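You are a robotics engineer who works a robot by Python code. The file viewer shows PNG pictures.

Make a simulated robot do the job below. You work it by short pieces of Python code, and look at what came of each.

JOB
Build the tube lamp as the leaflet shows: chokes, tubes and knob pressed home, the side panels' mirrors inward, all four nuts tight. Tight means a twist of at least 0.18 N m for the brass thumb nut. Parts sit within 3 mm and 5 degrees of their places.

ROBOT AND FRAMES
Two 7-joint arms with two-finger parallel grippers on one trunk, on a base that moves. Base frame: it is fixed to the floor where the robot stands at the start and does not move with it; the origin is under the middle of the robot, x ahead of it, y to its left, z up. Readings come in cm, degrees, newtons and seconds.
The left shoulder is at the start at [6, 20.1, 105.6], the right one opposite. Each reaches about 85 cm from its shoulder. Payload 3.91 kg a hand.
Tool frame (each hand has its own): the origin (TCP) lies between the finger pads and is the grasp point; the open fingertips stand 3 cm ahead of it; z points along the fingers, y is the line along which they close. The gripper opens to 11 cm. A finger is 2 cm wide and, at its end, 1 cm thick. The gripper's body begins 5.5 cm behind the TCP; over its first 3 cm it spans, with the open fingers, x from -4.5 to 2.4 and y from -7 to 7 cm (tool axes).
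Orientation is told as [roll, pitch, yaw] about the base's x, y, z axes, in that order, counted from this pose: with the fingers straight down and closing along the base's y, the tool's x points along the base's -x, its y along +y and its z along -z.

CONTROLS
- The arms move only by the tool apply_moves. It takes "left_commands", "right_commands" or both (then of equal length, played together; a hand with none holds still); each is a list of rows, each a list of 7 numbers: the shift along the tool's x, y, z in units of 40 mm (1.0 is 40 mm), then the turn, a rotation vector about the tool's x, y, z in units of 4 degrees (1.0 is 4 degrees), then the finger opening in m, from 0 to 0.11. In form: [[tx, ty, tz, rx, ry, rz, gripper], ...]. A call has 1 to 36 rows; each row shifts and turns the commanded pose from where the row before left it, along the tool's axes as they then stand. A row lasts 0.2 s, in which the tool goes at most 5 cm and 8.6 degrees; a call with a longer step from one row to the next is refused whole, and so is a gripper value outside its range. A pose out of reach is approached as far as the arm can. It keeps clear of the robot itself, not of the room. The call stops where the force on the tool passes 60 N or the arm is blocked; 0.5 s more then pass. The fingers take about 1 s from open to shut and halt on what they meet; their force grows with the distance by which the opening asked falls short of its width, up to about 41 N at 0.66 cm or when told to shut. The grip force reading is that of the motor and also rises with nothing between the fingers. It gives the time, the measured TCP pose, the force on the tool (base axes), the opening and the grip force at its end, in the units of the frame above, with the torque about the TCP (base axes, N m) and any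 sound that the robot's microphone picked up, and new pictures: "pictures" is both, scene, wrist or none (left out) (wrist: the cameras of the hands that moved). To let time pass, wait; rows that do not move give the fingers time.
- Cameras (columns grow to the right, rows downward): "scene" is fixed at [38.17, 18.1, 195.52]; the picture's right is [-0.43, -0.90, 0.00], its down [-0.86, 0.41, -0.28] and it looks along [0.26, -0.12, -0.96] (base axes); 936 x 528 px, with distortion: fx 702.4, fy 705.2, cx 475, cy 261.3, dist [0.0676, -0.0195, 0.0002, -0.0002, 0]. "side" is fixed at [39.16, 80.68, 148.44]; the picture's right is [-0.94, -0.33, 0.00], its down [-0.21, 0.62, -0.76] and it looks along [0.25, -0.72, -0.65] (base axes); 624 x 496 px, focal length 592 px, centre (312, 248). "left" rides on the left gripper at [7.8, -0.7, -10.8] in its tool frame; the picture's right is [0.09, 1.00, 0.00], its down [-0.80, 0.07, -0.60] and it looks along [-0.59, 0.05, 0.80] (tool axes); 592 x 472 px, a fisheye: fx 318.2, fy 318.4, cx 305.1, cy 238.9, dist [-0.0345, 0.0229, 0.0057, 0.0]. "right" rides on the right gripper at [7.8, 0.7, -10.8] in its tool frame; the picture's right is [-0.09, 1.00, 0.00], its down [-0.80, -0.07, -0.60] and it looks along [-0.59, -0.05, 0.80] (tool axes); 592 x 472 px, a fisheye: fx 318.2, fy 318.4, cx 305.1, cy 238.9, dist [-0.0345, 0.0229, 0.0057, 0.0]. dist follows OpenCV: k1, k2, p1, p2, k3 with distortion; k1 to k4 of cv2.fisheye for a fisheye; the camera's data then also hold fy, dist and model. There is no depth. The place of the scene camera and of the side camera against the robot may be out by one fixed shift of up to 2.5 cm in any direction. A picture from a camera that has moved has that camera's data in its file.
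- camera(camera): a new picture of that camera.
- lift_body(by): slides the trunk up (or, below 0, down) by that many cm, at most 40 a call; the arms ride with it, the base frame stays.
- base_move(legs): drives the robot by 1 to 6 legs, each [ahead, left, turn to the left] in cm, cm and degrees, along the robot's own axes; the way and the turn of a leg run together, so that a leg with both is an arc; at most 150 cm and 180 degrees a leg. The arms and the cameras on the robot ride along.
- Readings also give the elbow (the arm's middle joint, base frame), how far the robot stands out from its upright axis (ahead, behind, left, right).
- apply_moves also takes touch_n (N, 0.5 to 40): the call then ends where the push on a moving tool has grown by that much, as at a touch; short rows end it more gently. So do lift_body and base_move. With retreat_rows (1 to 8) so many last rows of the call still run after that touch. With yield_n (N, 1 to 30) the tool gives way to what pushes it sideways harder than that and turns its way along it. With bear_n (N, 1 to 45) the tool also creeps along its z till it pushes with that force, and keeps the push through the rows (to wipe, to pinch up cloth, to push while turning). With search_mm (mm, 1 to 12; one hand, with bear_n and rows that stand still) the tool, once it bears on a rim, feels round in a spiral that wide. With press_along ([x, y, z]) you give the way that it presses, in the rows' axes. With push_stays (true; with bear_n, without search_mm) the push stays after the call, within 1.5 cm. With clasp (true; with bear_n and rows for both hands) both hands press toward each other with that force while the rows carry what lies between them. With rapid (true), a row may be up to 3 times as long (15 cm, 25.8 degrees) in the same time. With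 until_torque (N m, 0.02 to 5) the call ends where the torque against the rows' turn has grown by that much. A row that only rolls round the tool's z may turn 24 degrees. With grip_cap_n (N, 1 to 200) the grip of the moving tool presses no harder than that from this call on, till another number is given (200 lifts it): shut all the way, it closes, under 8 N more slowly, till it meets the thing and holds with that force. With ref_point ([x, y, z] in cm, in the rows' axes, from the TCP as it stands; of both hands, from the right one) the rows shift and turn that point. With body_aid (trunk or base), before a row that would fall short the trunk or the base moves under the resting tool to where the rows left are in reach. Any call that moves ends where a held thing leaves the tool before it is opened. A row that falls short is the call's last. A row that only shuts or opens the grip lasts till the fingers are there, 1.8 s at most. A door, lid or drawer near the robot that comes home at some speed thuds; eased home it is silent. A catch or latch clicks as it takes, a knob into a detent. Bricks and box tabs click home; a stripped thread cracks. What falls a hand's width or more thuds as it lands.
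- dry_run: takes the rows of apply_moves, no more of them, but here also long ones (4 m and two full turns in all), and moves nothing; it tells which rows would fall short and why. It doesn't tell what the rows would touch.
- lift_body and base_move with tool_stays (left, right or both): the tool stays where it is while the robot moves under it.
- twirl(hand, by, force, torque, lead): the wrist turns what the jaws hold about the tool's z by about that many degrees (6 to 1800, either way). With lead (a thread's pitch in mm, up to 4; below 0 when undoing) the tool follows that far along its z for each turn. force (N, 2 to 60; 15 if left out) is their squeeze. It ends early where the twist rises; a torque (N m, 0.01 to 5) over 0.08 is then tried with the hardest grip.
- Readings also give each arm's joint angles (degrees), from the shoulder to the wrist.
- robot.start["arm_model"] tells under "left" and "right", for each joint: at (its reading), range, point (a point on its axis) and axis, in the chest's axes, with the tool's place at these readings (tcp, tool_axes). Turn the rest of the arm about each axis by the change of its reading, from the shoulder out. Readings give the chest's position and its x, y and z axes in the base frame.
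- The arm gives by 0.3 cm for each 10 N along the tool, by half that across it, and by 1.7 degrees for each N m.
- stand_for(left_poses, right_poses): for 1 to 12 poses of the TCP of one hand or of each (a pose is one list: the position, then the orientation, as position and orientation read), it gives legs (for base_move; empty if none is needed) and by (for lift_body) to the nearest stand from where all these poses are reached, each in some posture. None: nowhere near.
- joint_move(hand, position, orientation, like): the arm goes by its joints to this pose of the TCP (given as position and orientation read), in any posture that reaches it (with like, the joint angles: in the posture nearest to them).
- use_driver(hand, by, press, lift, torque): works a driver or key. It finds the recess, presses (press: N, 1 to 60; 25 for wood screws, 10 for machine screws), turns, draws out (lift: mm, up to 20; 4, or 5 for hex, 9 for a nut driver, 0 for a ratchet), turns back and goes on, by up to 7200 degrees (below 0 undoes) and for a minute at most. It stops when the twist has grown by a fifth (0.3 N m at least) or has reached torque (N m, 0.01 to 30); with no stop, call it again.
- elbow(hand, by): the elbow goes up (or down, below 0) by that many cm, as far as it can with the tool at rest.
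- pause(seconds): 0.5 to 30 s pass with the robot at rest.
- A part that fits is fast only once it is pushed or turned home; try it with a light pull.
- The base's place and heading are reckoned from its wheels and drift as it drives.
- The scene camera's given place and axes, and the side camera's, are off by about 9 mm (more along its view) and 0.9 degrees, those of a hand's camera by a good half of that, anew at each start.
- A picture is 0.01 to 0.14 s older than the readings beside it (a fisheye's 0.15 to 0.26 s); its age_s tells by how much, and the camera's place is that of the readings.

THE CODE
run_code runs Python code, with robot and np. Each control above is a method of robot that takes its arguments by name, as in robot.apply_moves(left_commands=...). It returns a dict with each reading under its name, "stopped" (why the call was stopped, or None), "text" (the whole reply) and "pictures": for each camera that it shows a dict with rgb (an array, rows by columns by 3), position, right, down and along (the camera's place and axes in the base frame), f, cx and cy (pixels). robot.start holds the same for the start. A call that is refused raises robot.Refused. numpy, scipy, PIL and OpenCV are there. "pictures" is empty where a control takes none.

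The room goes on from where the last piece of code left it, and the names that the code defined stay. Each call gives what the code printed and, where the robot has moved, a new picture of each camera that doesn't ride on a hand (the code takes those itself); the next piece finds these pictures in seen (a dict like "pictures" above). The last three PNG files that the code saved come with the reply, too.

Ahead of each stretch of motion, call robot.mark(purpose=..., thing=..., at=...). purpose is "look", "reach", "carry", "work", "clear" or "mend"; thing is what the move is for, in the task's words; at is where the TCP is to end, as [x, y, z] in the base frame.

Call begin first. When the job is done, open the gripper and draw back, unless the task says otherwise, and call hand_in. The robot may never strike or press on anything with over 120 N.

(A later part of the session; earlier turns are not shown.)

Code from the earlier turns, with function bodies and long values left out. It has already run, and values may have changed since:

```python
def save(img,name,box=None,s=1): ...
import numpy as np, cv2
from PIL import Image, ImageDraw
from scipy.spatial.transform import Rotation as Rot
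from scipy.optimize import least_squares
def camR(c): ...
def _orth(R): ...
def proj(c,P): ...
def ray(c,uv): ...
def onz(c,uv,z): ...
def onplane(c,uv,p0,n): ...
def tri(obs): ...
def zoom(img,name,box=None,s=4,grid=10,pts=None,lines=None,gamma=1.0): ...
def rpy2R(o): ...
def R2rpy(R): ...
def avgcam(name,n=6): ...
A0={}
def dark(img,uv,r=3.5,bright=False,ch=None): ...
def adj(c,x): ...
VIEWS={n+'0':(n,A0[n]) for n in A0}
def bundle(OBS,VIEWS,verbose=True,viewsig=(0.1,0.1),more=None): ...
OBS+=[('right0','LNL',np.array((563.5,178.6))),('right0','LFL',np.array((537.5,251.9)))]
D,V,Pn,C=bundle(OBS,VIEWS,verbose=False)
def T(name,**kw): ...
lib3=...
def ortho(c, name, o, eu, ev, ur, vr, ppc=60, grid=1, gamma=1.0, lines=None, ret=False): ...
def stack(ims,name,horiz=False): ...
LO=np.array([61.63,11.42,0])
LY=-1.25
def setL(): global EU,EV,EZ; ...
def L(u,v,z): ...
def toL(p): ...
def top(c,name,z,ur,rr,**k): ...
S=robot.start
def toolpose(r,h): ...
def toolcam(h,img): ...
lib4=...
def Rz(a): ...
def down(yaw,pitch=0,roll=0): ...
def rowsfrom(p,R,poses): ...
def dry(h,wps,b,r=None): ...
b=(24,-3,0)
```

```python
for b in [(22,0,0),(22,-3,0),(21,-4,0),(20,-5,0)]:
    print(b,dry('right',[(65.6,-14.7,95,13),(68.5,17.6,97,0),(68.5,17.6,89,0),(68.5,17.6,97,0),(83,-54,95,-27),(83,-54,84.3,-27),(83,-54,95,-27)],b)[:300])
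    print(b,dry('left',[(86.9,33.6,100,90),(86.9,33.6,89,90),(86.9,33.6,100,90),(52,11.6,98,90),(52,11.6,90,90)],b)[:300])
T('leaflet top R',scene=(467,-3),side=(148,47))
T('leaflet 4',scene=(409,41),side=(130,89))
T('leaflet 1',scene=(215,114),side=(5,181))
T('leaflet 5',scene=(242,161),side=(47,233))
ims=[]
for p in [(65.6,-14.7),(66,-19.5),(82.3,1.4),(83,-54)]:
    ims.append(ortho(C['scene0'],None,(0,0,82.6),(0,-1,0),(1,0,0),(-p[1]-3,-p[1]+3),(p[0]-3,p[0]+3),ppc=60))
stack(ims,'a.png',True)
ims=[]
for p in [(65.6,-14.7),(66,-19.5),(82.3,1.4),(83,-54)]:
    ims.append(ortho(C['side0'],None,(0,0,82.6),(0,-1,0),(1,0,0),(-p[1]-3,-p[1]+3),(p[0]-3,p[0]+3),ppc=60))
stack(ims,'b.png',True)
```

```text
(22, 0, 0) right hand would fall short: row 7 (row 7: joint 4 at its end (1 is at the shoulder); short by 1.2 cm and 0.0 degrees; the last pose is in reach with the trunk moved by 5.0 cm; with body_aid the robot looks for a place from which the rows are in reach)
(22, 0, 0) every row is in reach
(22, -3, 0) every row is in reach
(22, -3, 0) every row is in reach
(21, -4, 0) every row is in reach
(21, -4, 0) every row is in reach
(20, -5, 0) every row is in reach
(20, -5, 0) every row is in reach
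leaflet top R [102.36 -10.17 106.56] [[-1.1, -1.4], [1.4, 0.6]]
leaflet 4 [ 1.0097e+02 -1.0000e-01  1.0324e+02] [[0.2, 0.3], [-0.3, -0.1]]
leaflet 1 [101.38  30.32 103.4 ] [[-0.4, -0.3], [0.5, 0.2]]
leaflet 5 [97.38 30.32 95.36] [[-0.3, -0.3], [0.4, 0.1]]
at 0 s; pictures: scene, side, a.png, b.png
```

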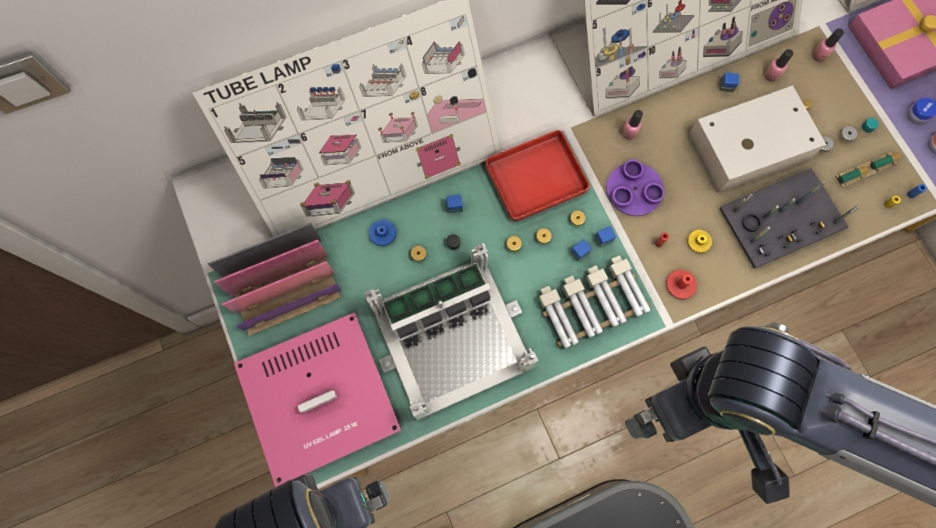

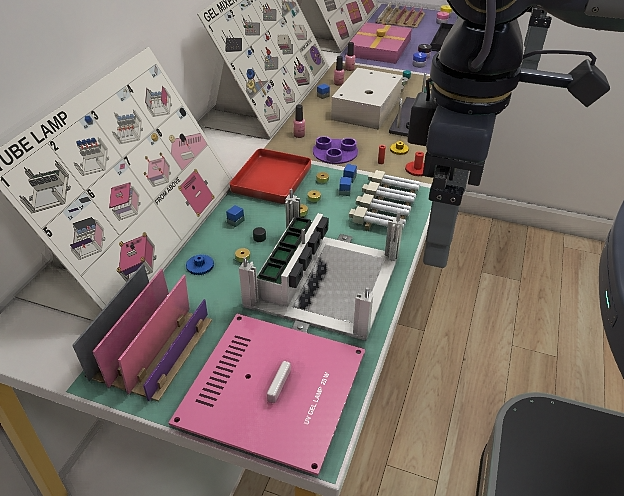

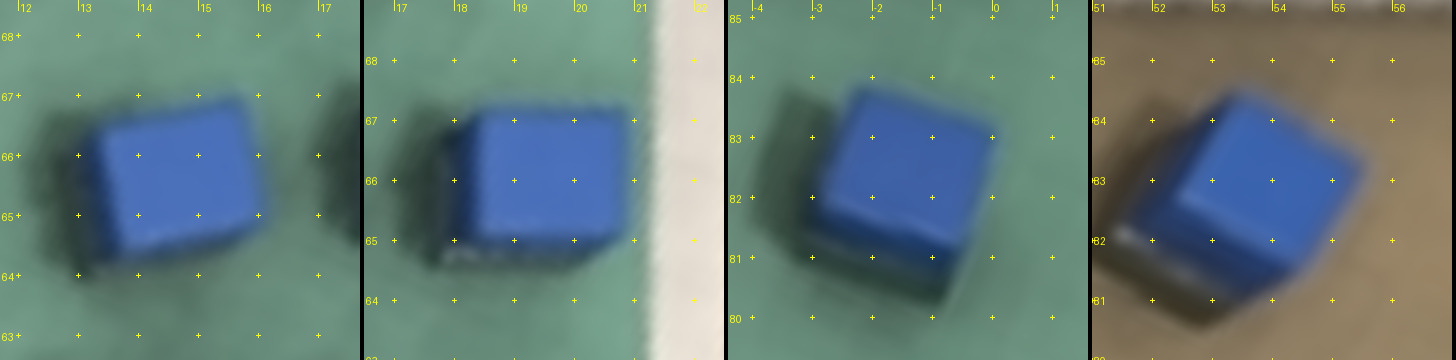

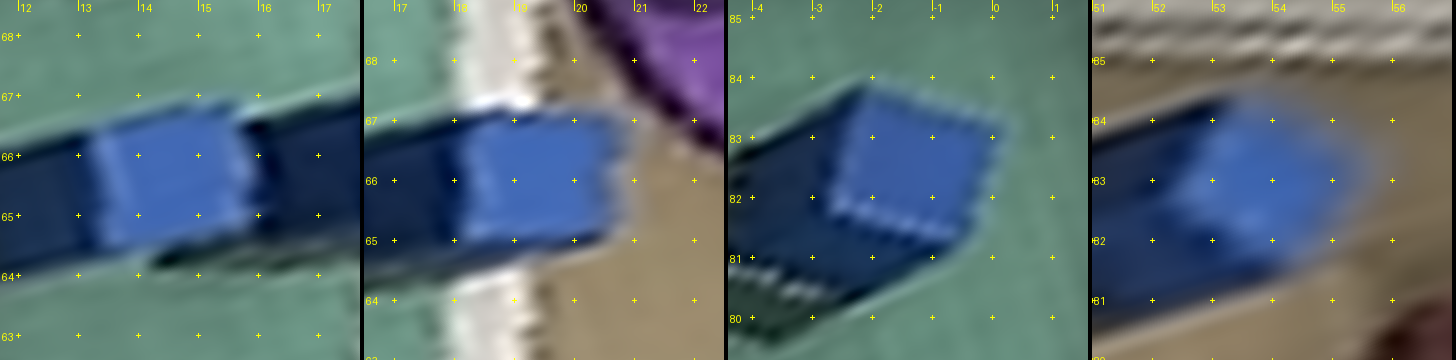

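```python
robot.mark(purpose='reach',thing='choke',at=[58,-10.6,117.4])
r=robot.base_move(legs=[[21,-3.5,0]])
print(r['text'])
LAST=r
A1={}
for n in ['left','right']:
    A1[n],_=avgcam(n,4)
    p,R=toolpose(r,n);print(n,(R.T@(A1[n]['position']-p)).round(2),(camR(A1[n])@R).round(4))
zoom(A1['left']['rgb'],'a.png',None,2.5,grid=20)
zoom(A1['right']['rgb'],'b.png',None,2.5,grid=20)
```

```text
time: 2.0
left_position: [63.26, 29.94, 116.2]
left_orientation: [-0.1, 0.2, 0.1]
left_ft_force: [-0.1, -0.1, 0.4]
left_wrist_torque: [-0.02, 0.02, 0.02]
left_finger_gap: 11.0
left_gripper_force: 0.1
left_joint angles: [3.2, 8.7, 0.7, 80.4, -20.1, 90.0, -2.6]
left_elbow: [31.72, 28.37, 136.91]
right_position: [57.95, -10.59, 117.36]
right_orientation: [-0.1, 0.2, 0.1]
right_ft_force: [0.3, 0.2, -0.4]
right_wrist_torque: [-0.01, 0.0, 0.0]
right_finger_gap: 11.03
right_gripper_force: 0.0
right_joint angles: [-30.1, 14.3, 8.5, 88.7, -17.6, 90.1, 40.6]
right_elbow: [34.13, -30.86, 137.92]
trunk travel left (down, up): [-50.0, 9.0]
robot x, y, heading: [20.71, -3.47, 0.1]
stands out: [47.0, 28.7, 40.3, 34.9]
chest position: [21.04, -3.47, 105.55]
chest axes: [[1.0, 0.0021, -0.0019], [-0.0021, 1.0, -0.0005], [0.0019, 0.0005, 1.0]]
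left [  7.59  -0.82 -10.92] [[ 8.780e-02  9.961e-01 -3.000e-04]
 [-8.013e-01  7.040e-02 -5.941e-01]
 [-5.917e-01  5.250e-02  8.043e-01]]
right [  7.74   0.86 -10.8 ] [[-8.710e-02  9.963e-01  7.000e-04]
 [-7.999e-01 -6.960e-02 -5.961e-01]
 [-5.937e-01 -5.250e-02  8.029e-01]]
at 2 s; pictures: scene, side, a.png, b.png
```

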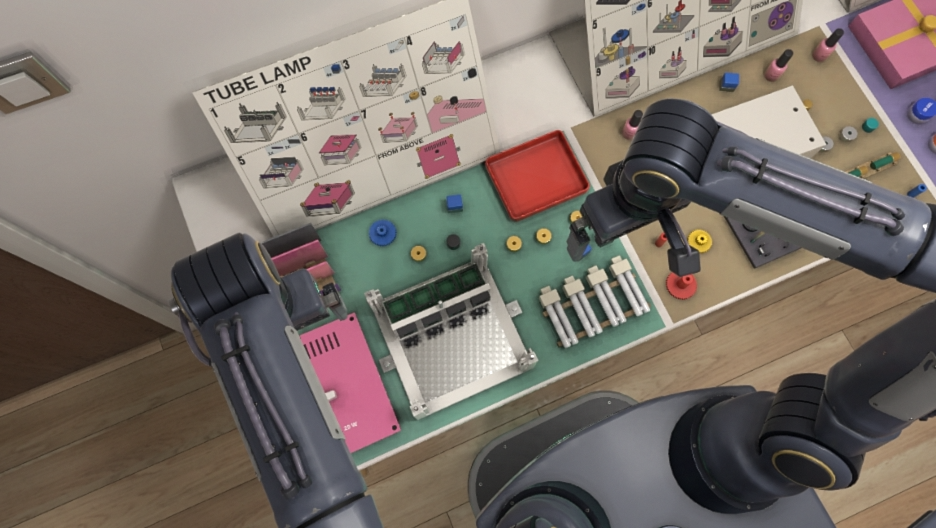

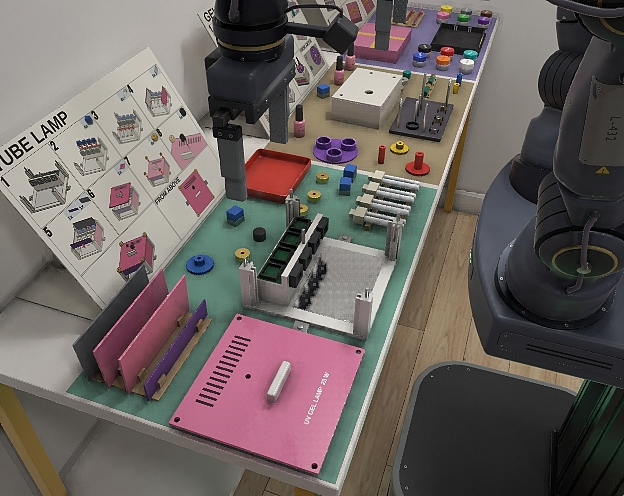

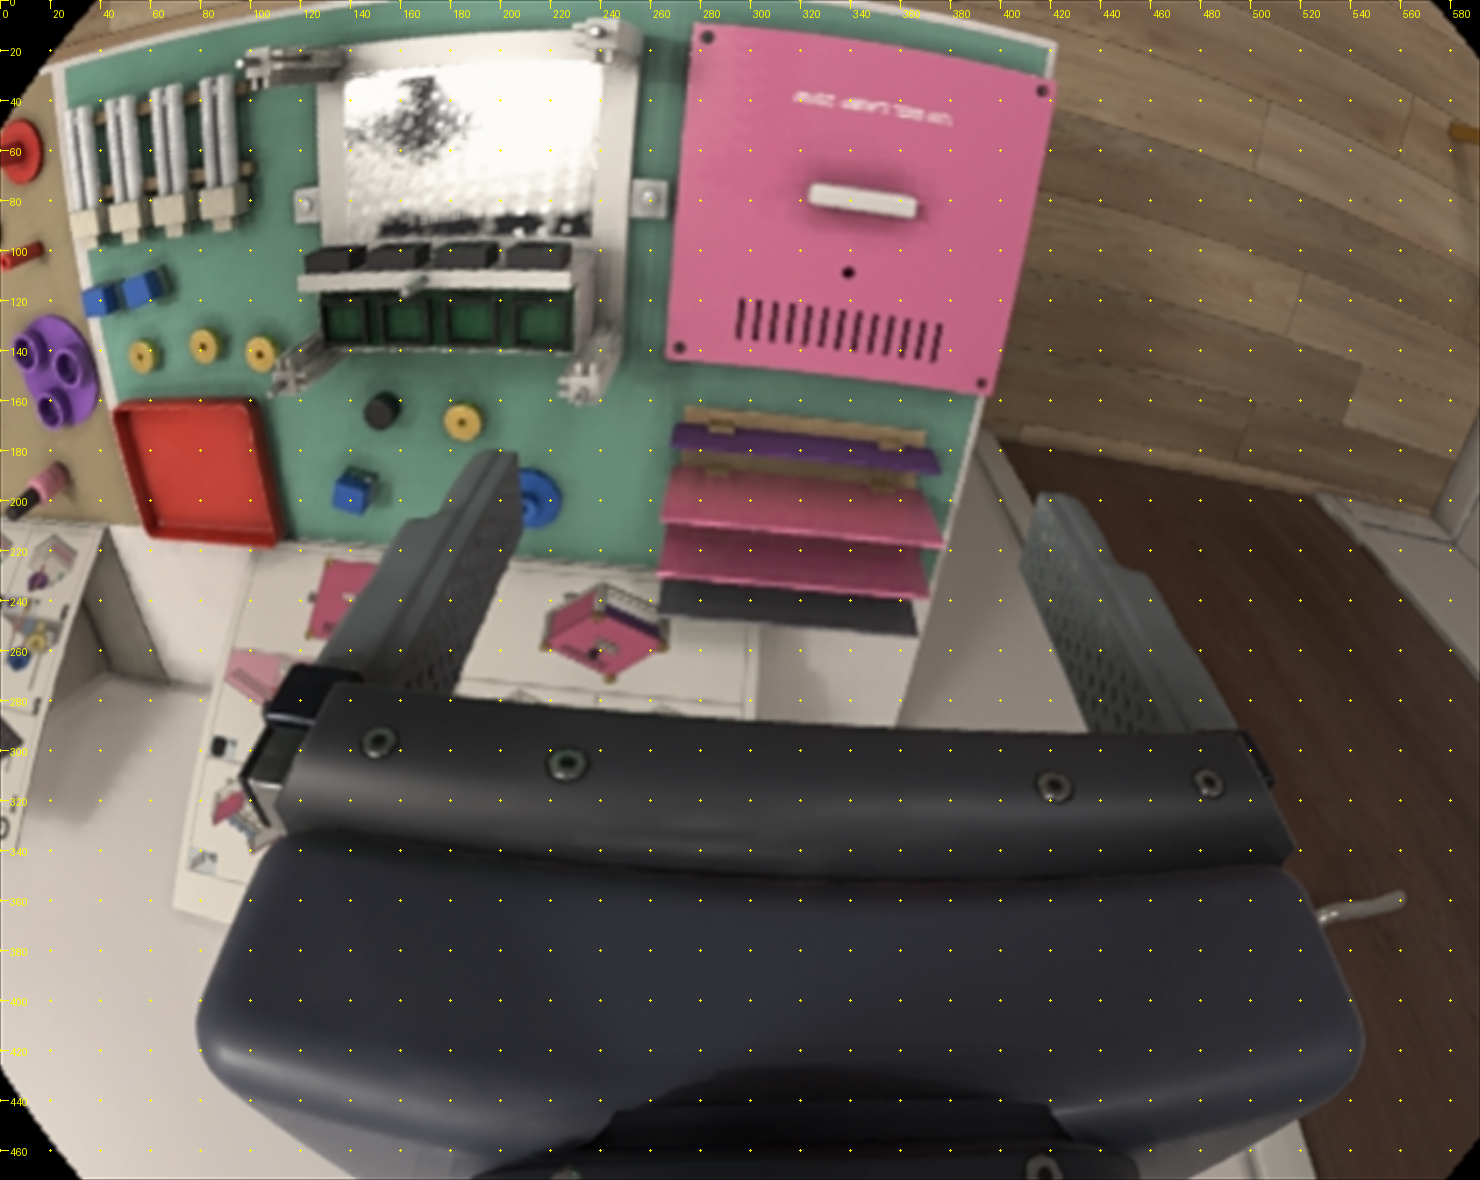

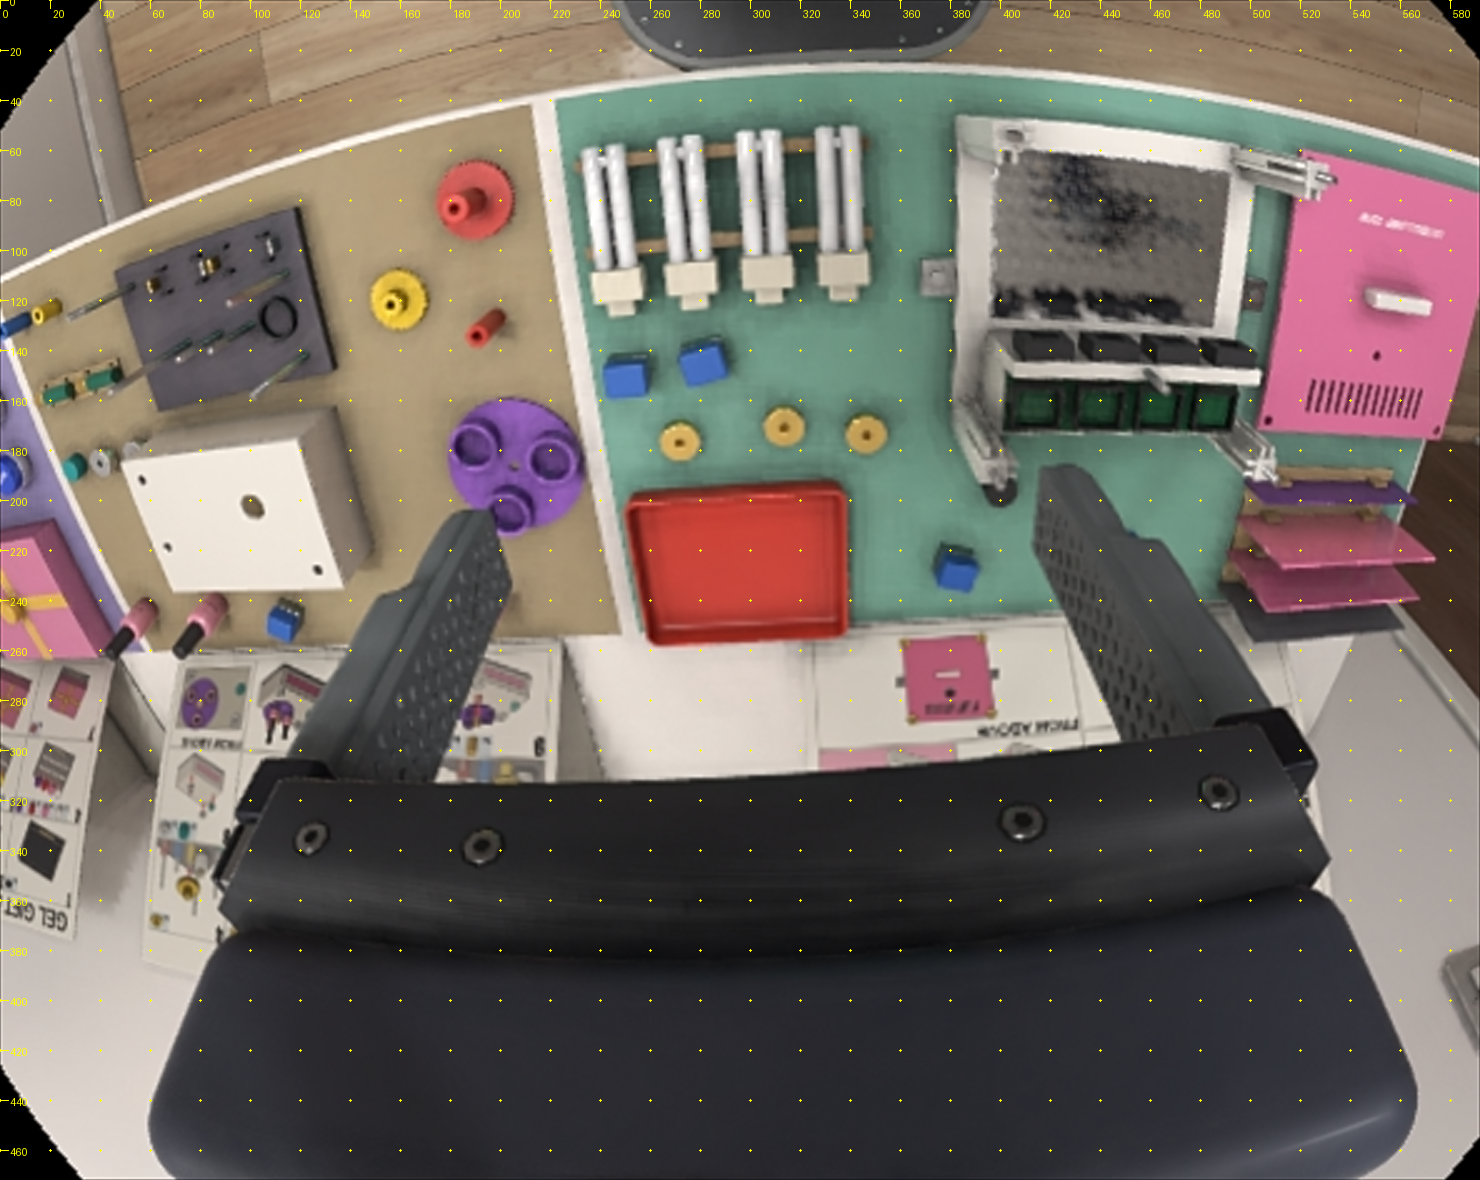

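```python
VIEWS['left1']=('left',A1['left']);VIEWS['right1']=('right',A1['right'])
def autoobs(v,keys,c,r=None,show=None):
    out=[]
    for k in keys:
        uv=proj(c,Pn[k])[0]
        if not(8<uv[0]<583 and 8<uv[1]<463): continue
        s=c['f']/np.linalg.norm(Pn[k]-c['position'])
        rad={'L':0.62,'H':0.6}.get(k[0],0.45)*s
        q=dark(c['rgb'],uv,max(rad,2.5),ch=0)
        out.append((v,k,q));print(v,k,uv.round(1),(q-uv).round(1))
    return out
o1=autoobs('left1',['LFR','LFL','LNR','LNL','LC','N1','N2','N3','N4'],adj(A1['left'],D['left']))
o2=autoobs('right1',['LFR','LC','N2','N3','N4','H1','H2','H3','spacer','ygear','rgear'],adj(A1['right'],D['right']))
stack([zoom(A1['left']['rgb'],None,(150,170,220,280),9,gamma=0.6),zoom(A1['left']['rgb'],None,(400,180,470,290),9,gamma=0.6)],'a.png',True)
stack([zoom(A1['right']['rgb'],None,(145,195,215,305),9,gamma=0.6),zoom(A1['right']['rgb'],None,(405,175,475,285),9,gamma=0.6)],'b.png',True)
stack([zoom(A1['left']['rgb'],None,(90,0,275,170),4.5,pts=[o[2] for o in o1]),zoom(A1['right']['rgb'],None,(360,35,545,205),4.5,pts=[o[2] for o in o2])],'c.png',True)
```

```text
left1 LFR [270.9 139.1] [ 0.5 -0.6]
left1 LFL [392.9 153.5] [-0.7 -0.7]
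left1 LNR [282.2  13.9] [0.3 0.6]
left1 LNL [417.1  35.6] [-0.8  0.3]
left1 LC [339.2 108.8] [-0.3 -0.2]
left1 N1 [183.4 169.4] [ 0.9 -0.8]
left1 N2 [102.1 141.7] [ 1.3 -0.2]
left1 N3 [ 79.4 138.7] [ 1.3 -0.6]
left1 N4 [ 54.3 143.1] [ 1.3 -0.7]
right1 LFR [508.2 166.4] [-1.4  1.3]
right1 LC [551.7 140.4] [-1.5  1.4]
right1 N2 [346.9 171.7] [-0.8  2.1]
right1 N3 [313.7 169. ] [-0.5  1.6]
right1 N4 [271.8 175.1] [-0.5  1.7]
right1 H1 [126.2 226. ] [0.5 1.5]
right1 H2 [ 66.4 216.8] [0.3 1.5]
right1 H3 [ 56.3 189.8] [0.1 1.8]
right1 spacer [190.2 132.1] [0.  1.9]
right1 ygear [155.7 119.4] [0.  2.2]
right1 rgear [181.4  80.9] [-0.3  2.2]
at 2 s; pictures: a.png, b.png, c.png
```

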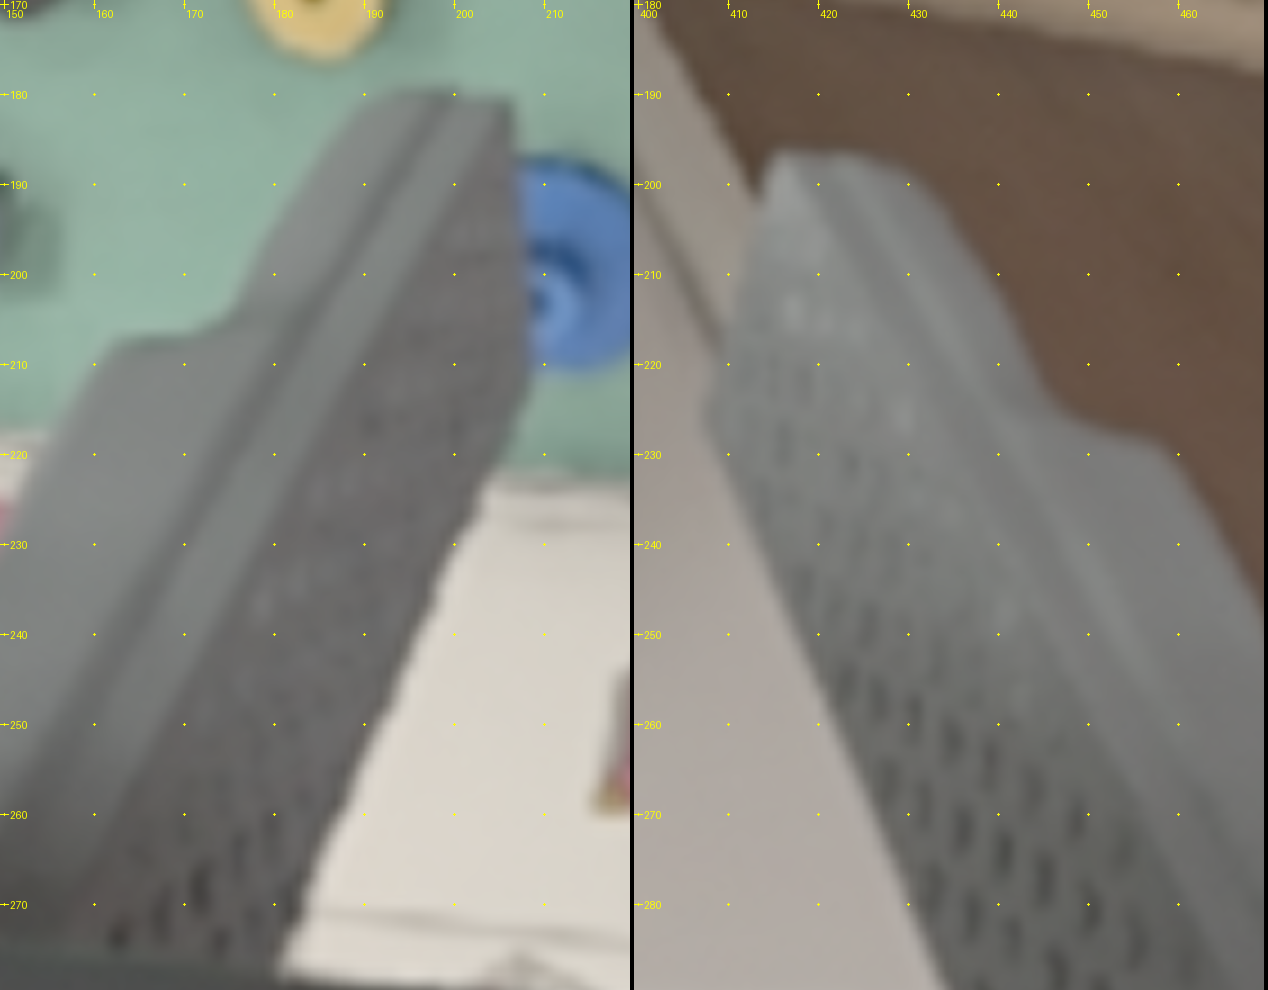

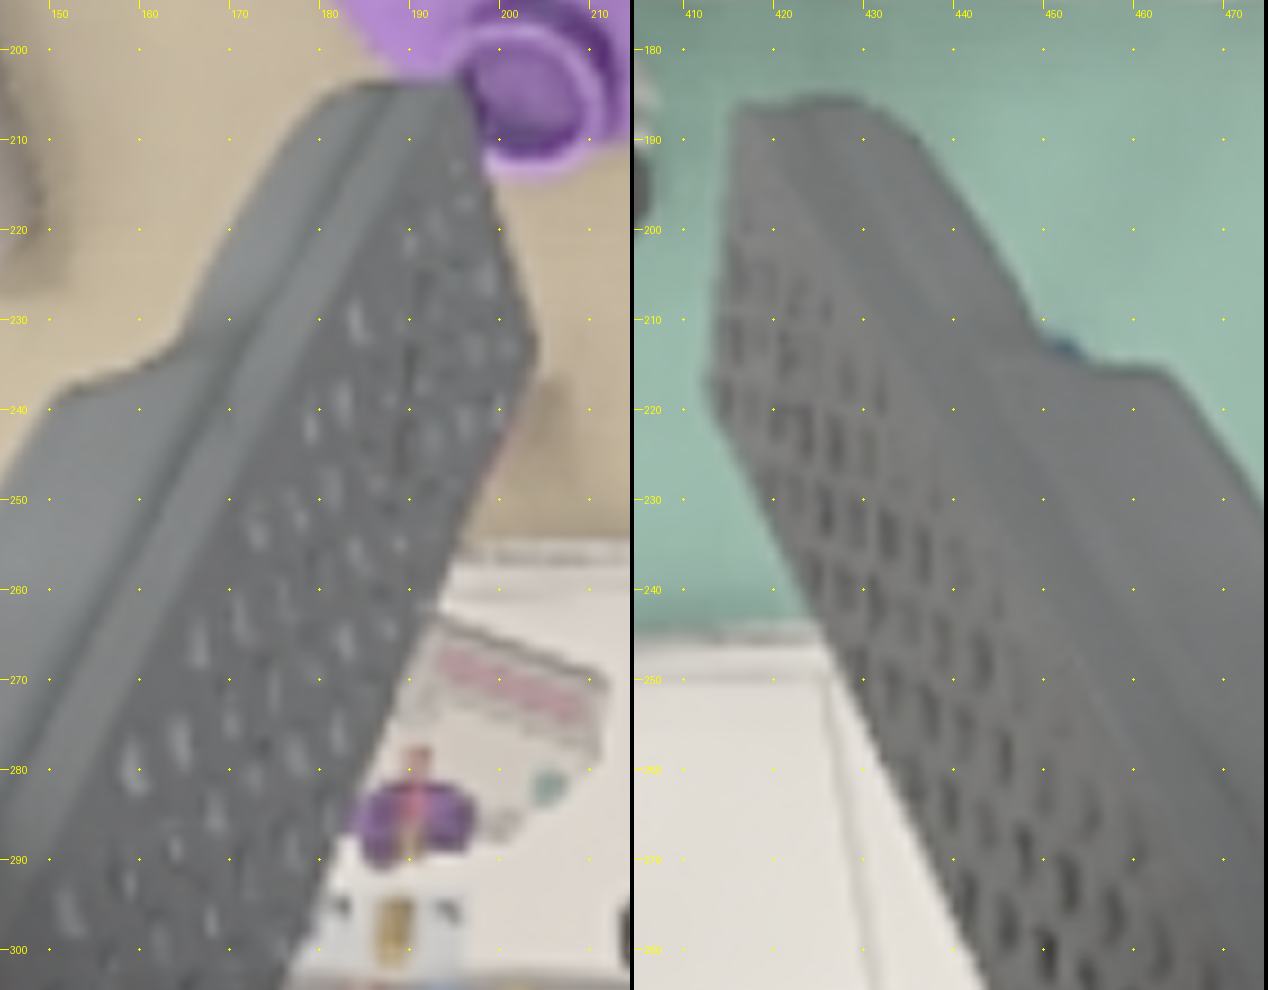

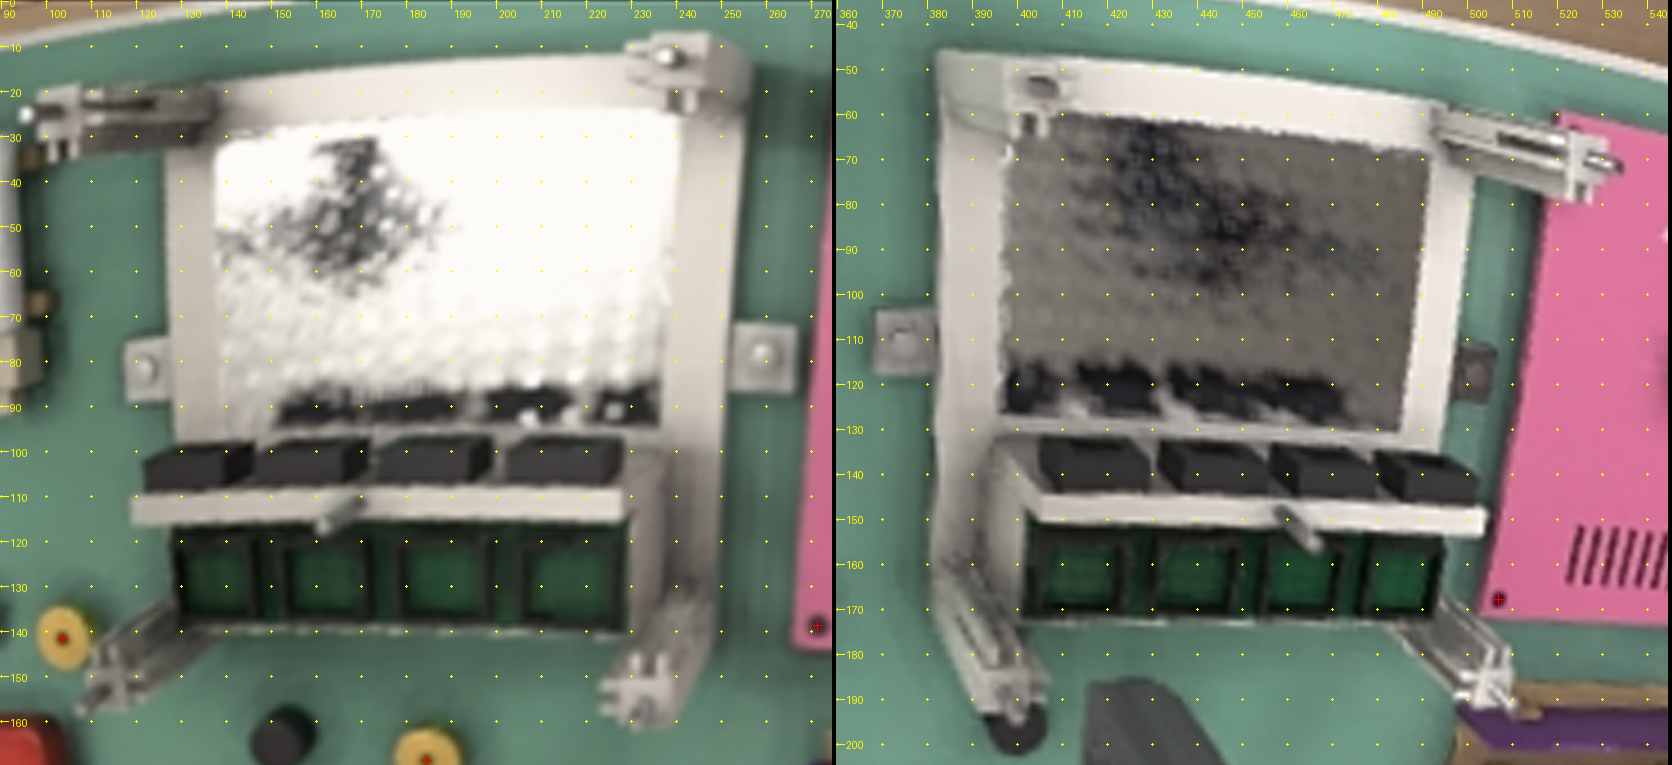

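```python
RD={'left':[],'right':[]}   # (reading pose, camera data)
for h in RD:
    RD[h].append((toolpose(S,h),A0[h]));RD[h].append((toolpose(r,h),A1[h]))
def nominal(h):
    off=np.mean([R.T@(c['position']-p) for (p,R),c in RD[h]],0)
    M=_orth(np.mean([camR(c)@R for (p,R),c in RD[h]],0))
    return off,M
def tcp_from_cam(h,c):
    off,M=nominal(h);R=_orth(camR(c)).T@M
    return np.array(c['position'])-R@off,R
def toolcam(h,Dh,img=None):
    off,M=nominal(h);c=dict(A0[h]);c['position']=off;c['right'],c['down'],c['along']=M
    if img is not None:c['rgb']=img
    return adj(c,Dh)
FING=[('left',11.0,[(206.6,180.3),(209,211.5),(415.2,196.2),(407.2,225.5)]),('right',11.03,[(195.5,203.2),(204.5,233.3),(415.5,186),(412.3,218.5)])]
OBS=[o for o in OBS if o[0] not in('left1','right1')]+o1+o2
OBS+=[('left1','scrL',np.array((259.2,78.8))),('left1','scrR',np.array((122.8,81.8))),('right1','scrR',np.array((375,110.5))),('right1','matNR',np.array((221.5,39.3))),('left1','matNR',np.array((25.3,27))),('left1','pin',np.array((161.5,117))),('right1','pin',np.array((466.2,155.3)))]
EPOCH={'left0':0,'right0':0}
def bundle2(verbose=True,sig=(0.06,0.08),init=None):
    names=sorted({o[1] for o in OBS if sum(p[1]==o[1] for p in OBS)>1})
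    obs=[o for o in OBS if o[1] in names]
    cams=['scene','side','left','right']
    hv=[v for v in VIEWS if VIEWS[v][0] in('left','right') and any(o[0]==v for o in obs)]
    X0=[Pn[k] if k in Pn else tri([(adj(VIEWS[o[0]][1],D[VIEWS[o[0]][0]]),o[2]) for o in obs if o[1]==k])[0] for k in names]
    x0=np.concatenate([np.ravel([D[c] for c in cams]),[0,0,0,0.9,3.0],np.zeros(6*len(hv)),np.ravel(X0)])
    byv={}
    for o in obs: byv.setdefault(o[0],[]).append(o)
    tc={h:toolcam(h,np.zeros(6)) for h in RD}
    def unpack(x):
        return {c:x[6*i:6*i+6] for i,c in enumerate(cams)},{v:x[29+6*i:35+6*i] for i,v in enumerate(hv)},dict(zip(names,x[29+6*len(hv):].reshape(-1,3))),x[24:29]
    def cam(v,D,V,E):
        n,c=VIEWS[v];c=adj(c,D[n]+(V[v] if v in V else 0))
        if EPOCH.get(v,1)==0:
            Q=Rz(E[2]);c['position']=Q@c['position']+np.array([E[0],E[1],0])
            for k in('right','down','along'):c[k]=Q@c[k]
        return c
    def f(x):
        D,V,Pn,E=unpack(x);r=[]
        for v,os_ in byv.items():
            r.append((proj(cam(v,D,V,E),[Pn[o[1]] for o in os_])-np.array([o[2] for o in os_])).ravel()/0.25)
        for c in cams:
            s=[1.5]*3+[0.6]*3 if c in('scene','side') else [0.4]*3+[0.45]*3
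            r.append(D[c]/np.array(s))
        for v in hv: r.append(V[v]/np.array([sig[0]]*3+[sig[1]]*3))
        w,zt=E[3:5]
        for h,g,uv in FING:
            r.append((proj(adj(tc[h],D[h]),[[w,-g/2,zt],[-w,-g/2,zt],[w,g/2,zt],[-w,g/2,zt]])-np.array(uv)).ravel()/0.4)
        r.append([E[0]/0.4,E[1]/0.4,E[2]/0.4,(w-0.9)/0.1,(zt-3)/0.05])
        return np.concatenate(r)
    s=least_squares(f,x0,loss='soft_l1',f_scale=2)
    D_,V,Pn_,E=unpack(s.x)
    if verbose:
        print('E',E.round(2),'cost',s.cost)
        for c in cams: print(c,D_[c].round(2))
        for h in RD: print('mount',h,adj(tc[h],D_[h])['position'].round(2))
        for v in hv: print(v,V[v].round(2))
        for h,g,uv in FING:
            w,zt=E[3:5];print(h,g,(proj(adj(tc[h],D_[h]),[[w,-g/2,zt],[-w,-g/2,zt],[w,g/2,zt],[-w,g/2,zt]])-np.array(uv)).round(1).tolist())
    if verbose>1:
        for k in names:
            print(k,Pn_[k].round(2),{o[0]:e.round(1).tolist() for o in obs if o[1]==k for e in [proj(cam(o[0],D_,V,E),Pn_[k])[0]-o[2]] if np.abs(e).max()>0.45})
    return D_,V,Pn_,{v:cam(v,D_,V,E) for v in VIEWS}
D,V,Pn,C=bundle2(2)
```

```text
E [ 0.25 -0.05  0.04  0.94  3.  ] cost 37.055372305700686
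scene [-0.69 -2.72  0.55 -0.18  0.34 -0.84]
side [-1.26 -0.25  0.58  0.31  0.59  0.05]
left [-0.14 -0.22 -0.68  0.21 -0.09  0.18]
right [-0.15 -0.26  0.17  0.75 -0.    0.01]
mount left [  8.13  -1.02 -11.34]
mount right [  7.93   0.7  -10.51]
left0 [ 0.01 -0.04  0.03  0.07  0.02  0.  ]
right0 [-0.01  0.01  0.02 -0.02 -0.04 -0.  ]
left1 [-0.01  0.08 -0.04 -0.09 -0.01 -0.04]
right1 [ 0.   -0.05 -0.01  0.05  0.04  0.01]
left 11.0 [[-0.1, -0.1], [0.1, -0.2], [0.3, 0.2], [-0.3, 0.0]]
right 11.03 [[-0.1, -0.1], [0.1, 0.2], [0.0, 0.1], [-0.0, -0.1]]
H1 [ 75.09 -44.44  85.51] {}
H2 [ 71.45 -58.77  85.47] {}
H3 [ 65.46 -58.25  85.47] {}
LC [65.   34.72 81.22] {}
LFL [71.  44.1 81.2] {}
LFR [70.63 25.06 81.22] {}
LNL [51.99 44.5  81.21] {}
LNR [51.62 25.49 81.23] {}
N1 [76.49 10.51 80.91] {}
N2 [71.21 -5.11 80.95] {}
N3 [ 70.34 -10.38  80.92] {}
N4 [ 70.78 -17.19  80.96] {}
gear [82.73 14.64 81.4 ] {}
lidFR [71.39 24.25 81.29] {}
lidNR [50.8  24.63 81.09] {'scene0': [0.7, 0.0]}
matFL [88.51 44.18 79.59] {}
matNL [49.06 45.04 79.54] {}
matNR [ 47.8  -22.02  79.6 ] {}
pin [65.07 11.18 89.58] {}
rgear [ 53.08 -27.88  83.55] {}
scrL [61.53 22.69 80.12] {}
scrR [61.07 -0.21 80.12] {'scene0': [-0.6, -0.1], 'left1': [-0.6, -0.2]}
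spacer [ 61.07 -28.13  83.54] {}
ygear [ 58.41 -34.53  81.3 ] {}
at 2 s; pictures: none, as the robot has not moved
```

```python
lib5='''
from scipy.ndimage import map_coordinates, gaussian_filter
def seg(a,b,n=8,m=0.12):
    a,b=np.array(a,float),np.array(b,float);t=np.linspace(m,1-m,n)[:,None]
    return a+(b-a)*t,np.tile((b-a)/np.linalg.norm(b-a),(n,1))
def arc(c,r,a0=0,a1=360,n=24,e1=(1,0,0),e2=(0,1,0)):
    t=np.radians(np.linspace(a0,a1,n,endpoint=(a1-a0)<360))[:,None];e1,e2=np.array(e1,float),np.array(e2,float)
    return np.array(c,float)+r*(np.cos(t)*e1+np.sin(t)*e2),-np.sin(t)*e1+np.cos(t)*e2
def cat(l): return np.concatenate([a for a,b in l]),np.concatenate([b for a,b in l])
def findedges(c,P,Tn,rng,feat=None,thr=2.5):
    uv=proj(c,P);t=proj(c,P+0.02*Tn)-uv;t/=np.linalg.norm(t,axis=1,keepdims=True);n=np.stack([-t[:,1],t[:,0]],1)
    img=np.asarray(c['rgb'],float)
    if feat is not None: img=feat(img)
    if img.ndim==2: img=img[...,None]
    ss=np.arange(-rng-1,rng+1.01,0.125)
    prof=0
    for o in(-0.8,0,0.8):
        Q=uv[:,None,:]+ss[None,:,None]*n[:,None,:]+o*t[:,None,:]
        prof=prof+np.stack([map_coordinates(img[...,k],[Q[...,1],Q[...,0]],order=1,mode='nearest') for k in range(img.shape[2])],-1)/3
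    from scipy.ndimage import gaussian_filter1d
    g=np.linalg.norm(gaussian_filter1d(prof,4,axis=1,order=1),axis=2)*8
    gg=g[:,8:-8]*np.exp(-0.5*(ss[8:-8]/(1.5*rng))**2)
    i=gg.argmax(1);ok=(i>0)&(i<gg.shape[1]-1)&(gg.max(1)>thr)
    H,W=img.shape[:2];ok&=(uv[:,0]>3)&(uv[:,0]<W-4)&(uv[:,1]>3)&(uv[:,1]<H-4)
    j=i+8;ar=np.arange(len(j))
    # climb to the true peak
    for _ in range(6):
        j=np.clip(j+(g[ar,np.clip(j+1,0,len(ss)-1)]>g[ar,j]).astype(int)-(g[ar,np.clip(j-1,0,len(ss)-1)]>g[ar,j]).astype(int),1,len(ss)-2)
    return uv+ss[j][:,None]*n,n,ok
def efit(model,x0,cams,sig=None,rngs=(3,2,1.5),feat=None,camfun=None,thr=2.5,verbose=True):
    """model(x,key)->(P,T); cams: dict key->camera"""
    x=np.array(x0,float);x0=x.copy()
    cf=(lambda x,k:cams[k]) if camfun is None else camfun
    for rng in rngs:
        M={k:findedges(cf(x,k),*model(x,k),rng,feat,thr) for k in cams}
        def f(x,pri=True):
            r=[(((proj(cf(x,k),model(x,k)[0])-q)*n).sum(1)[ok])/0.3 for k,(q,n,ok) in M.items()]
            if sig is not None and pri: r.append((x-x0)/np.array(sig))
            return np.concatenate(r)
        s=least_squares(f,x,loss='cauchy',f_scale=1.5);x=s.x
    e=f(x,False)*0.3
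    try: sd=np.sqrt(np.diag(np.linalg.inv(s.jac.T@s.jac)))
    except Exception: sd=x*np.nan
    if verbose: print('x',x.round(3),'sd',sd.round(3),'n',len(e),'med',np.median(np.abs(e)).round(2))
    return x,M
def showfit(c,P,M=None,s=None,pad=12,gamma=0.8,size=700):
    uv=proj(c,P);lo=uv.min(0)-pad;hi=uv.max(0)+pad
    s=s or min(14,size/max(hi-lo));box=(int(lo[0]),int(lo[1]),int(hi[0]),int(hi[1]))
    im=zoom(c['rgb'],None,box,s,gamma=gamma);d=ImageDraw.Draw(im)
    T=lambda p:((p[0]-box[0]+0.5)*s-0.5,(p[1]-box[1]+0.5)*s-0.5)
    for p in uv:
        u,v=T(p);d.ellipse([u-1.5,v-1.5,u+1.5,v+1.5],fill=(255,0,0))
    if M is not None:
        for p in M[0][M[2]]:
            u,v=T(p);d.ellipse([u-1,v-1,u+1,v+1],fill=(0,255,255))
    return im
def rect(cx,cy,z,yaw,a,b,n=8,sides=(0,1,2,3)):
    Q=Rz(yaw);c=np.array([cx,cy,z])
    p=[c+Q@np.array(v) for v in[(-a/2,b/2,0),(-a/2,-b/2,0),(a/2,-b/2,0),(a/2,b/2,0)]]
    return cat([seg(p[i],p[(i+1)%4],n,0.18) for i in sides]) # near, right, far, left
'''
open('lib.py','a').write(lib5);exec(lib5)
CH={};ims=[]
for k,x0,vs in [('A',[65.4,-14.95,82.15,13],['scene0','right0','right1','left1']),('B',[65.85,-19.85,82.15,-1],['scene0','right0','right1']),('C',[82.25,1.2,82.15,-19],['scene0','side0','right1','left1']),('D',[82.85,-54.35,82.15,-30],['scene0','side0','right1'])]:
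    m=lambda x,kk:rect(*x)
    x,M=efit(m,x0+[2.1,2.45],{v:C[v] for v in vs},sig=[1,1,0.3,10,.2,.2],rngs=(2,1.5,1.2))
    CH[k]=x
    ims+=[showfit(C[v],m(x,v)[0],M[v],size=370,pad=8) for v in vs[::len(vs)-1]]
stack(ims[:4],'a.png',True);stack(ims[4:],'b.png',True)
```

```text
x [ 65.319 -14.944  82.255  11.536   2.161   2.511] sd [0.011 0.011 0.023 0.69  0.016 0.017] n 128 med 0.08
x [ 65.757 -19.88   82.199  -0.792   2.132   2.537] sd [0.02  0.015 0.042 0.83  0.02  0.021] n 87 med 0.15
x [ 82.048   1.174  82.233 -16.248   2.133   2.474] sd [0.014 0.012 0.019 0.861 0.019 0.02 ] n 127 med 0.17
x [ 82.472 -54.052  82.245 -31.213   2.152   2.444] sd [0.019 0.028 0.031 1.149 0.031 0.024] n 96 med 0.19
at 2 s; pictures: a.png, b.png
```

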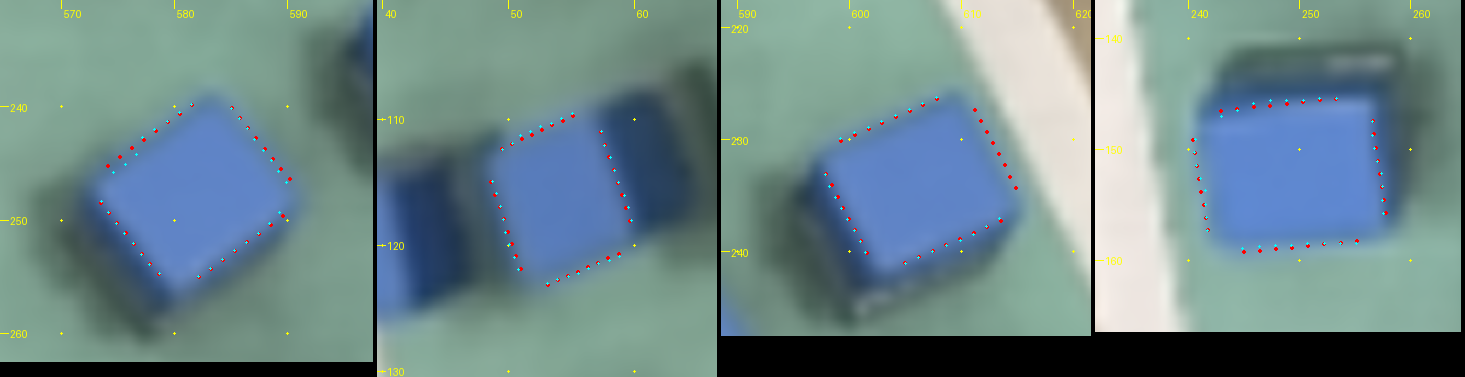

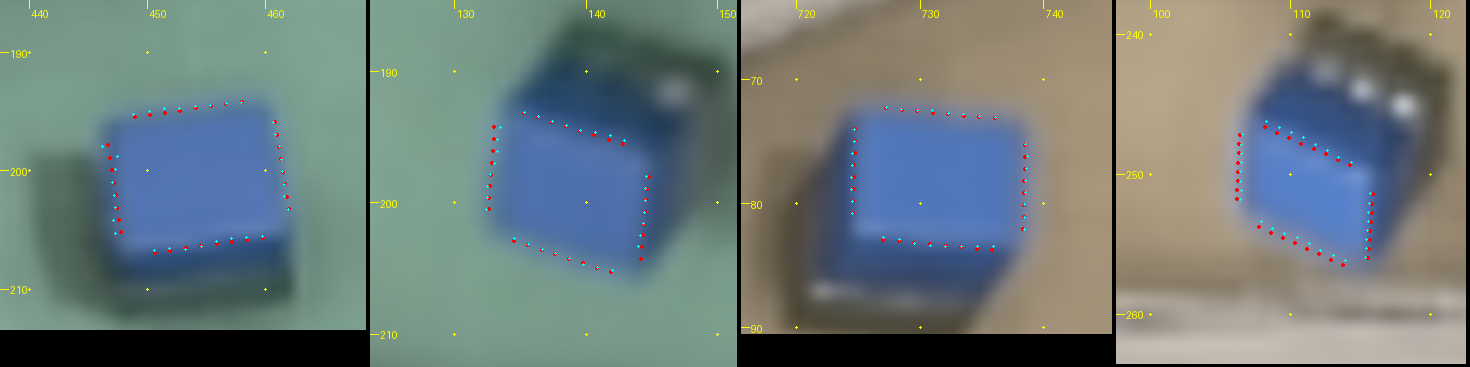

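```python
lib6='''
from scipy.spatial.transform import Slerp
def path(p0,R0_,g0,wps,v=20.,w=35.,blend=2.5,nmin=2,acc=45.):
    """smooth path through waypoints (pos,R,grip); returns poses, one each 0.2 s"""
    Ps=[np.array(p0,float)]+[np.array(q[0],float) for q in wps]
    Rs=[R0_]+[q[1] for q in wps];Gs=[g0]+[q[2] for q in wps]
    ds=[max(np.linalg.norm(Ps[i+1]-Ps[i]),np.degrees(Rot.from_matrix(Rs[i].T@Rs[i+1]).magnitude())*v/w,1e-3) for i in range(len(wps))]
    s=np.concatenate([[0],np.cumsum(ds)]);Ltot=s[-1]
    ss=np.linspace(0,Ltot,600)
    Pd=np.stack([np.interp(ss,s,[p[k] for p in Ps]) for k in range(3)],1)
    if len(wps)>1 and blend>0:
        b=min(blend,min(ds[0],ds[-1])*0.9);k=int(b/(Ltot/599))
        if k>1:
            pad=np.concatenate([2*Pd[0]-Pd[k:0:-1],Pd,2*Pd[-1]-Pd[-2:-k-2:-1]]);ker=np.ones(2*k+1)/(2*k+1)
            Pd=np.stack([np.convolve(pad[:,j],ker,'valid') for j in range(3)],1)
    vv=min(v,np.sqrt(Ltot*acc));Tt=Ltot/vv+vv/acc;n=max(nmin,int(np.ceil(Tt/0.2)))
    ta=vv/acc;t=np.linspace(0,Tt,n+1)[1:]
    st=np.where(t<ta,0.5*acc*t**2,np.where(t>Tt-ta,Ltot-0.5*acc*(Tt-t)**2,0.5*acc*ta**2+vv*(t-ta)));st=np.clip(st,0,Ltot);st[-1]=Ltot
    sl=Slerp(s,Rot.from_matrix(np.array(Rs)))
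    return [(np.array([np.interp(x,ss,Pd[:,k]) for k in range(3)]),sl(x).as_matrix(),float(np.interp(x,s,Gs))) for x in st]
'''
open('lib.py','a').write(lib6);exec(lib6)
GRIP={'left':11.0,'right':11.0}
POSE={};CAMD={};LOG=[]
def sync(h,r=None):
    c=robot.camera(camera=h)['pictures'][h];CAMD[h]=c
    pc,Rc=tcp_from_cam(h,c)
    if r is not None:
        p,R=toolpose(r,h);RD[h].append(((p,R),c))
        LOG.append((h,r['time'],p,pc,R2rpy(R),R2rpy(Rc),r[h+'_joint angles'],r['chest position']))
    POSE[h]=(pc,Rc);return pc,Rc
def rep(r,h):
    print('t',r['time'],'stop:',r['stopped'],'| pos',r[h+'_position'],r[h+'_orientation'],'cam-tcp',POSE[h][0].round(2),R2rpy(POSE[h][1]).round(2),'F',r[h+'_ft_force'],'Tq',r[h+'_wrist_torque'],'gap',r[h+'_finger_gap'],'gf',r[h+'_gripper_force'],'q',r[h+'_joint angles'])
    known=('time','left_','right_','trunk','robot x','stands','chest')
    for l in r['text'].split('\n'):
        if not l.startswith(known): print('   >',l)
def run(h,poses,tail=0,**kw):
    global LAST
    p,R=POSE[h];poses=list(poses)+[poses[-1]]*tail
    rows=rowsfrom(p,R,poses)
    for i in range(0,len(rows),36):
        r=robot.apply_moves(**{h+'_commands':rows[i:i+36]},**kw)
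        if r['stopped']: break
    GRIP[h]=poses[-1][2];LAST=r;sync(h,r);rep(r,h);return r
def go(h,wps,v=20.,w=35.,blend=2.5,tail=0,nmin=2,**kw):
    p,R=POSE[h]
    wps=[(q[0],down(q[1]) if np.isscalar(q[1]) else q[1],q[2]) for q in wps]
    return run(h,path(p,R,GRIP[h],wps,v,w,blend,nmin),tail,**kw)
def grip(h,g,n=1,**kw):
    global LAST
    r=robot.apply_moves(**{h+'_commands':[[0,0,0,0,0,0,g/100]]*n},**kw);GRIP[h]=g;LAST=r;sync(h,r);rep(r,h);return r
def shot(h,name=None,n=3):
    c,_=avgcam(h,n)
    if name: VIEWS[name]=(h,c)
    return adj(c,D[h])
sync('left');sync('right')
a=CH['A']
robot.mark(purpose='reach',thing='choke',at=[a[0],a[1],88.3])
r=go('right',[((a[0],a[1],88.3),a[3],3.7)])
c=shot('right','right2')
x,M=efit(lambda x,k:rect(x[0],x[1],82.23,x[2],2.15,2.5),[a[0],a[1],a[3]],{0:c},rngs=(5,3,2))
showfit(c,rect(x[0],x[1],82.23,x[2],2.15,2.5)[0],M[0],pad=40).save('b.png')
zoom(c['rgb'],'a.png',(0,0,592,330),2.6,grid=20)
```

```text
t 5.7 stop: None | pos [65.1, -14.96, 88.22] [0.0, 0.0, 11.6] cam-tcp [ 65.01 -14.86  88.25] [ 0.03  0.06 11.58] F [-0.1, 0.1, -0.2] Tq [0.01, 0.01, -0.02] gap 3.72 gf 0.1 q [-13.9, 40.1, -0.3, 106.0, -29.3, 42.6, 25.3]
   > right joints allow a turn about the tool's z of: [220.0, -220.0]
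x [ 65.185 -14.758  10.622] sd [0.006 0.008 0.524] n 32 med 0.21
at 6 s; pictures: scene, side, b.png, a.png
```

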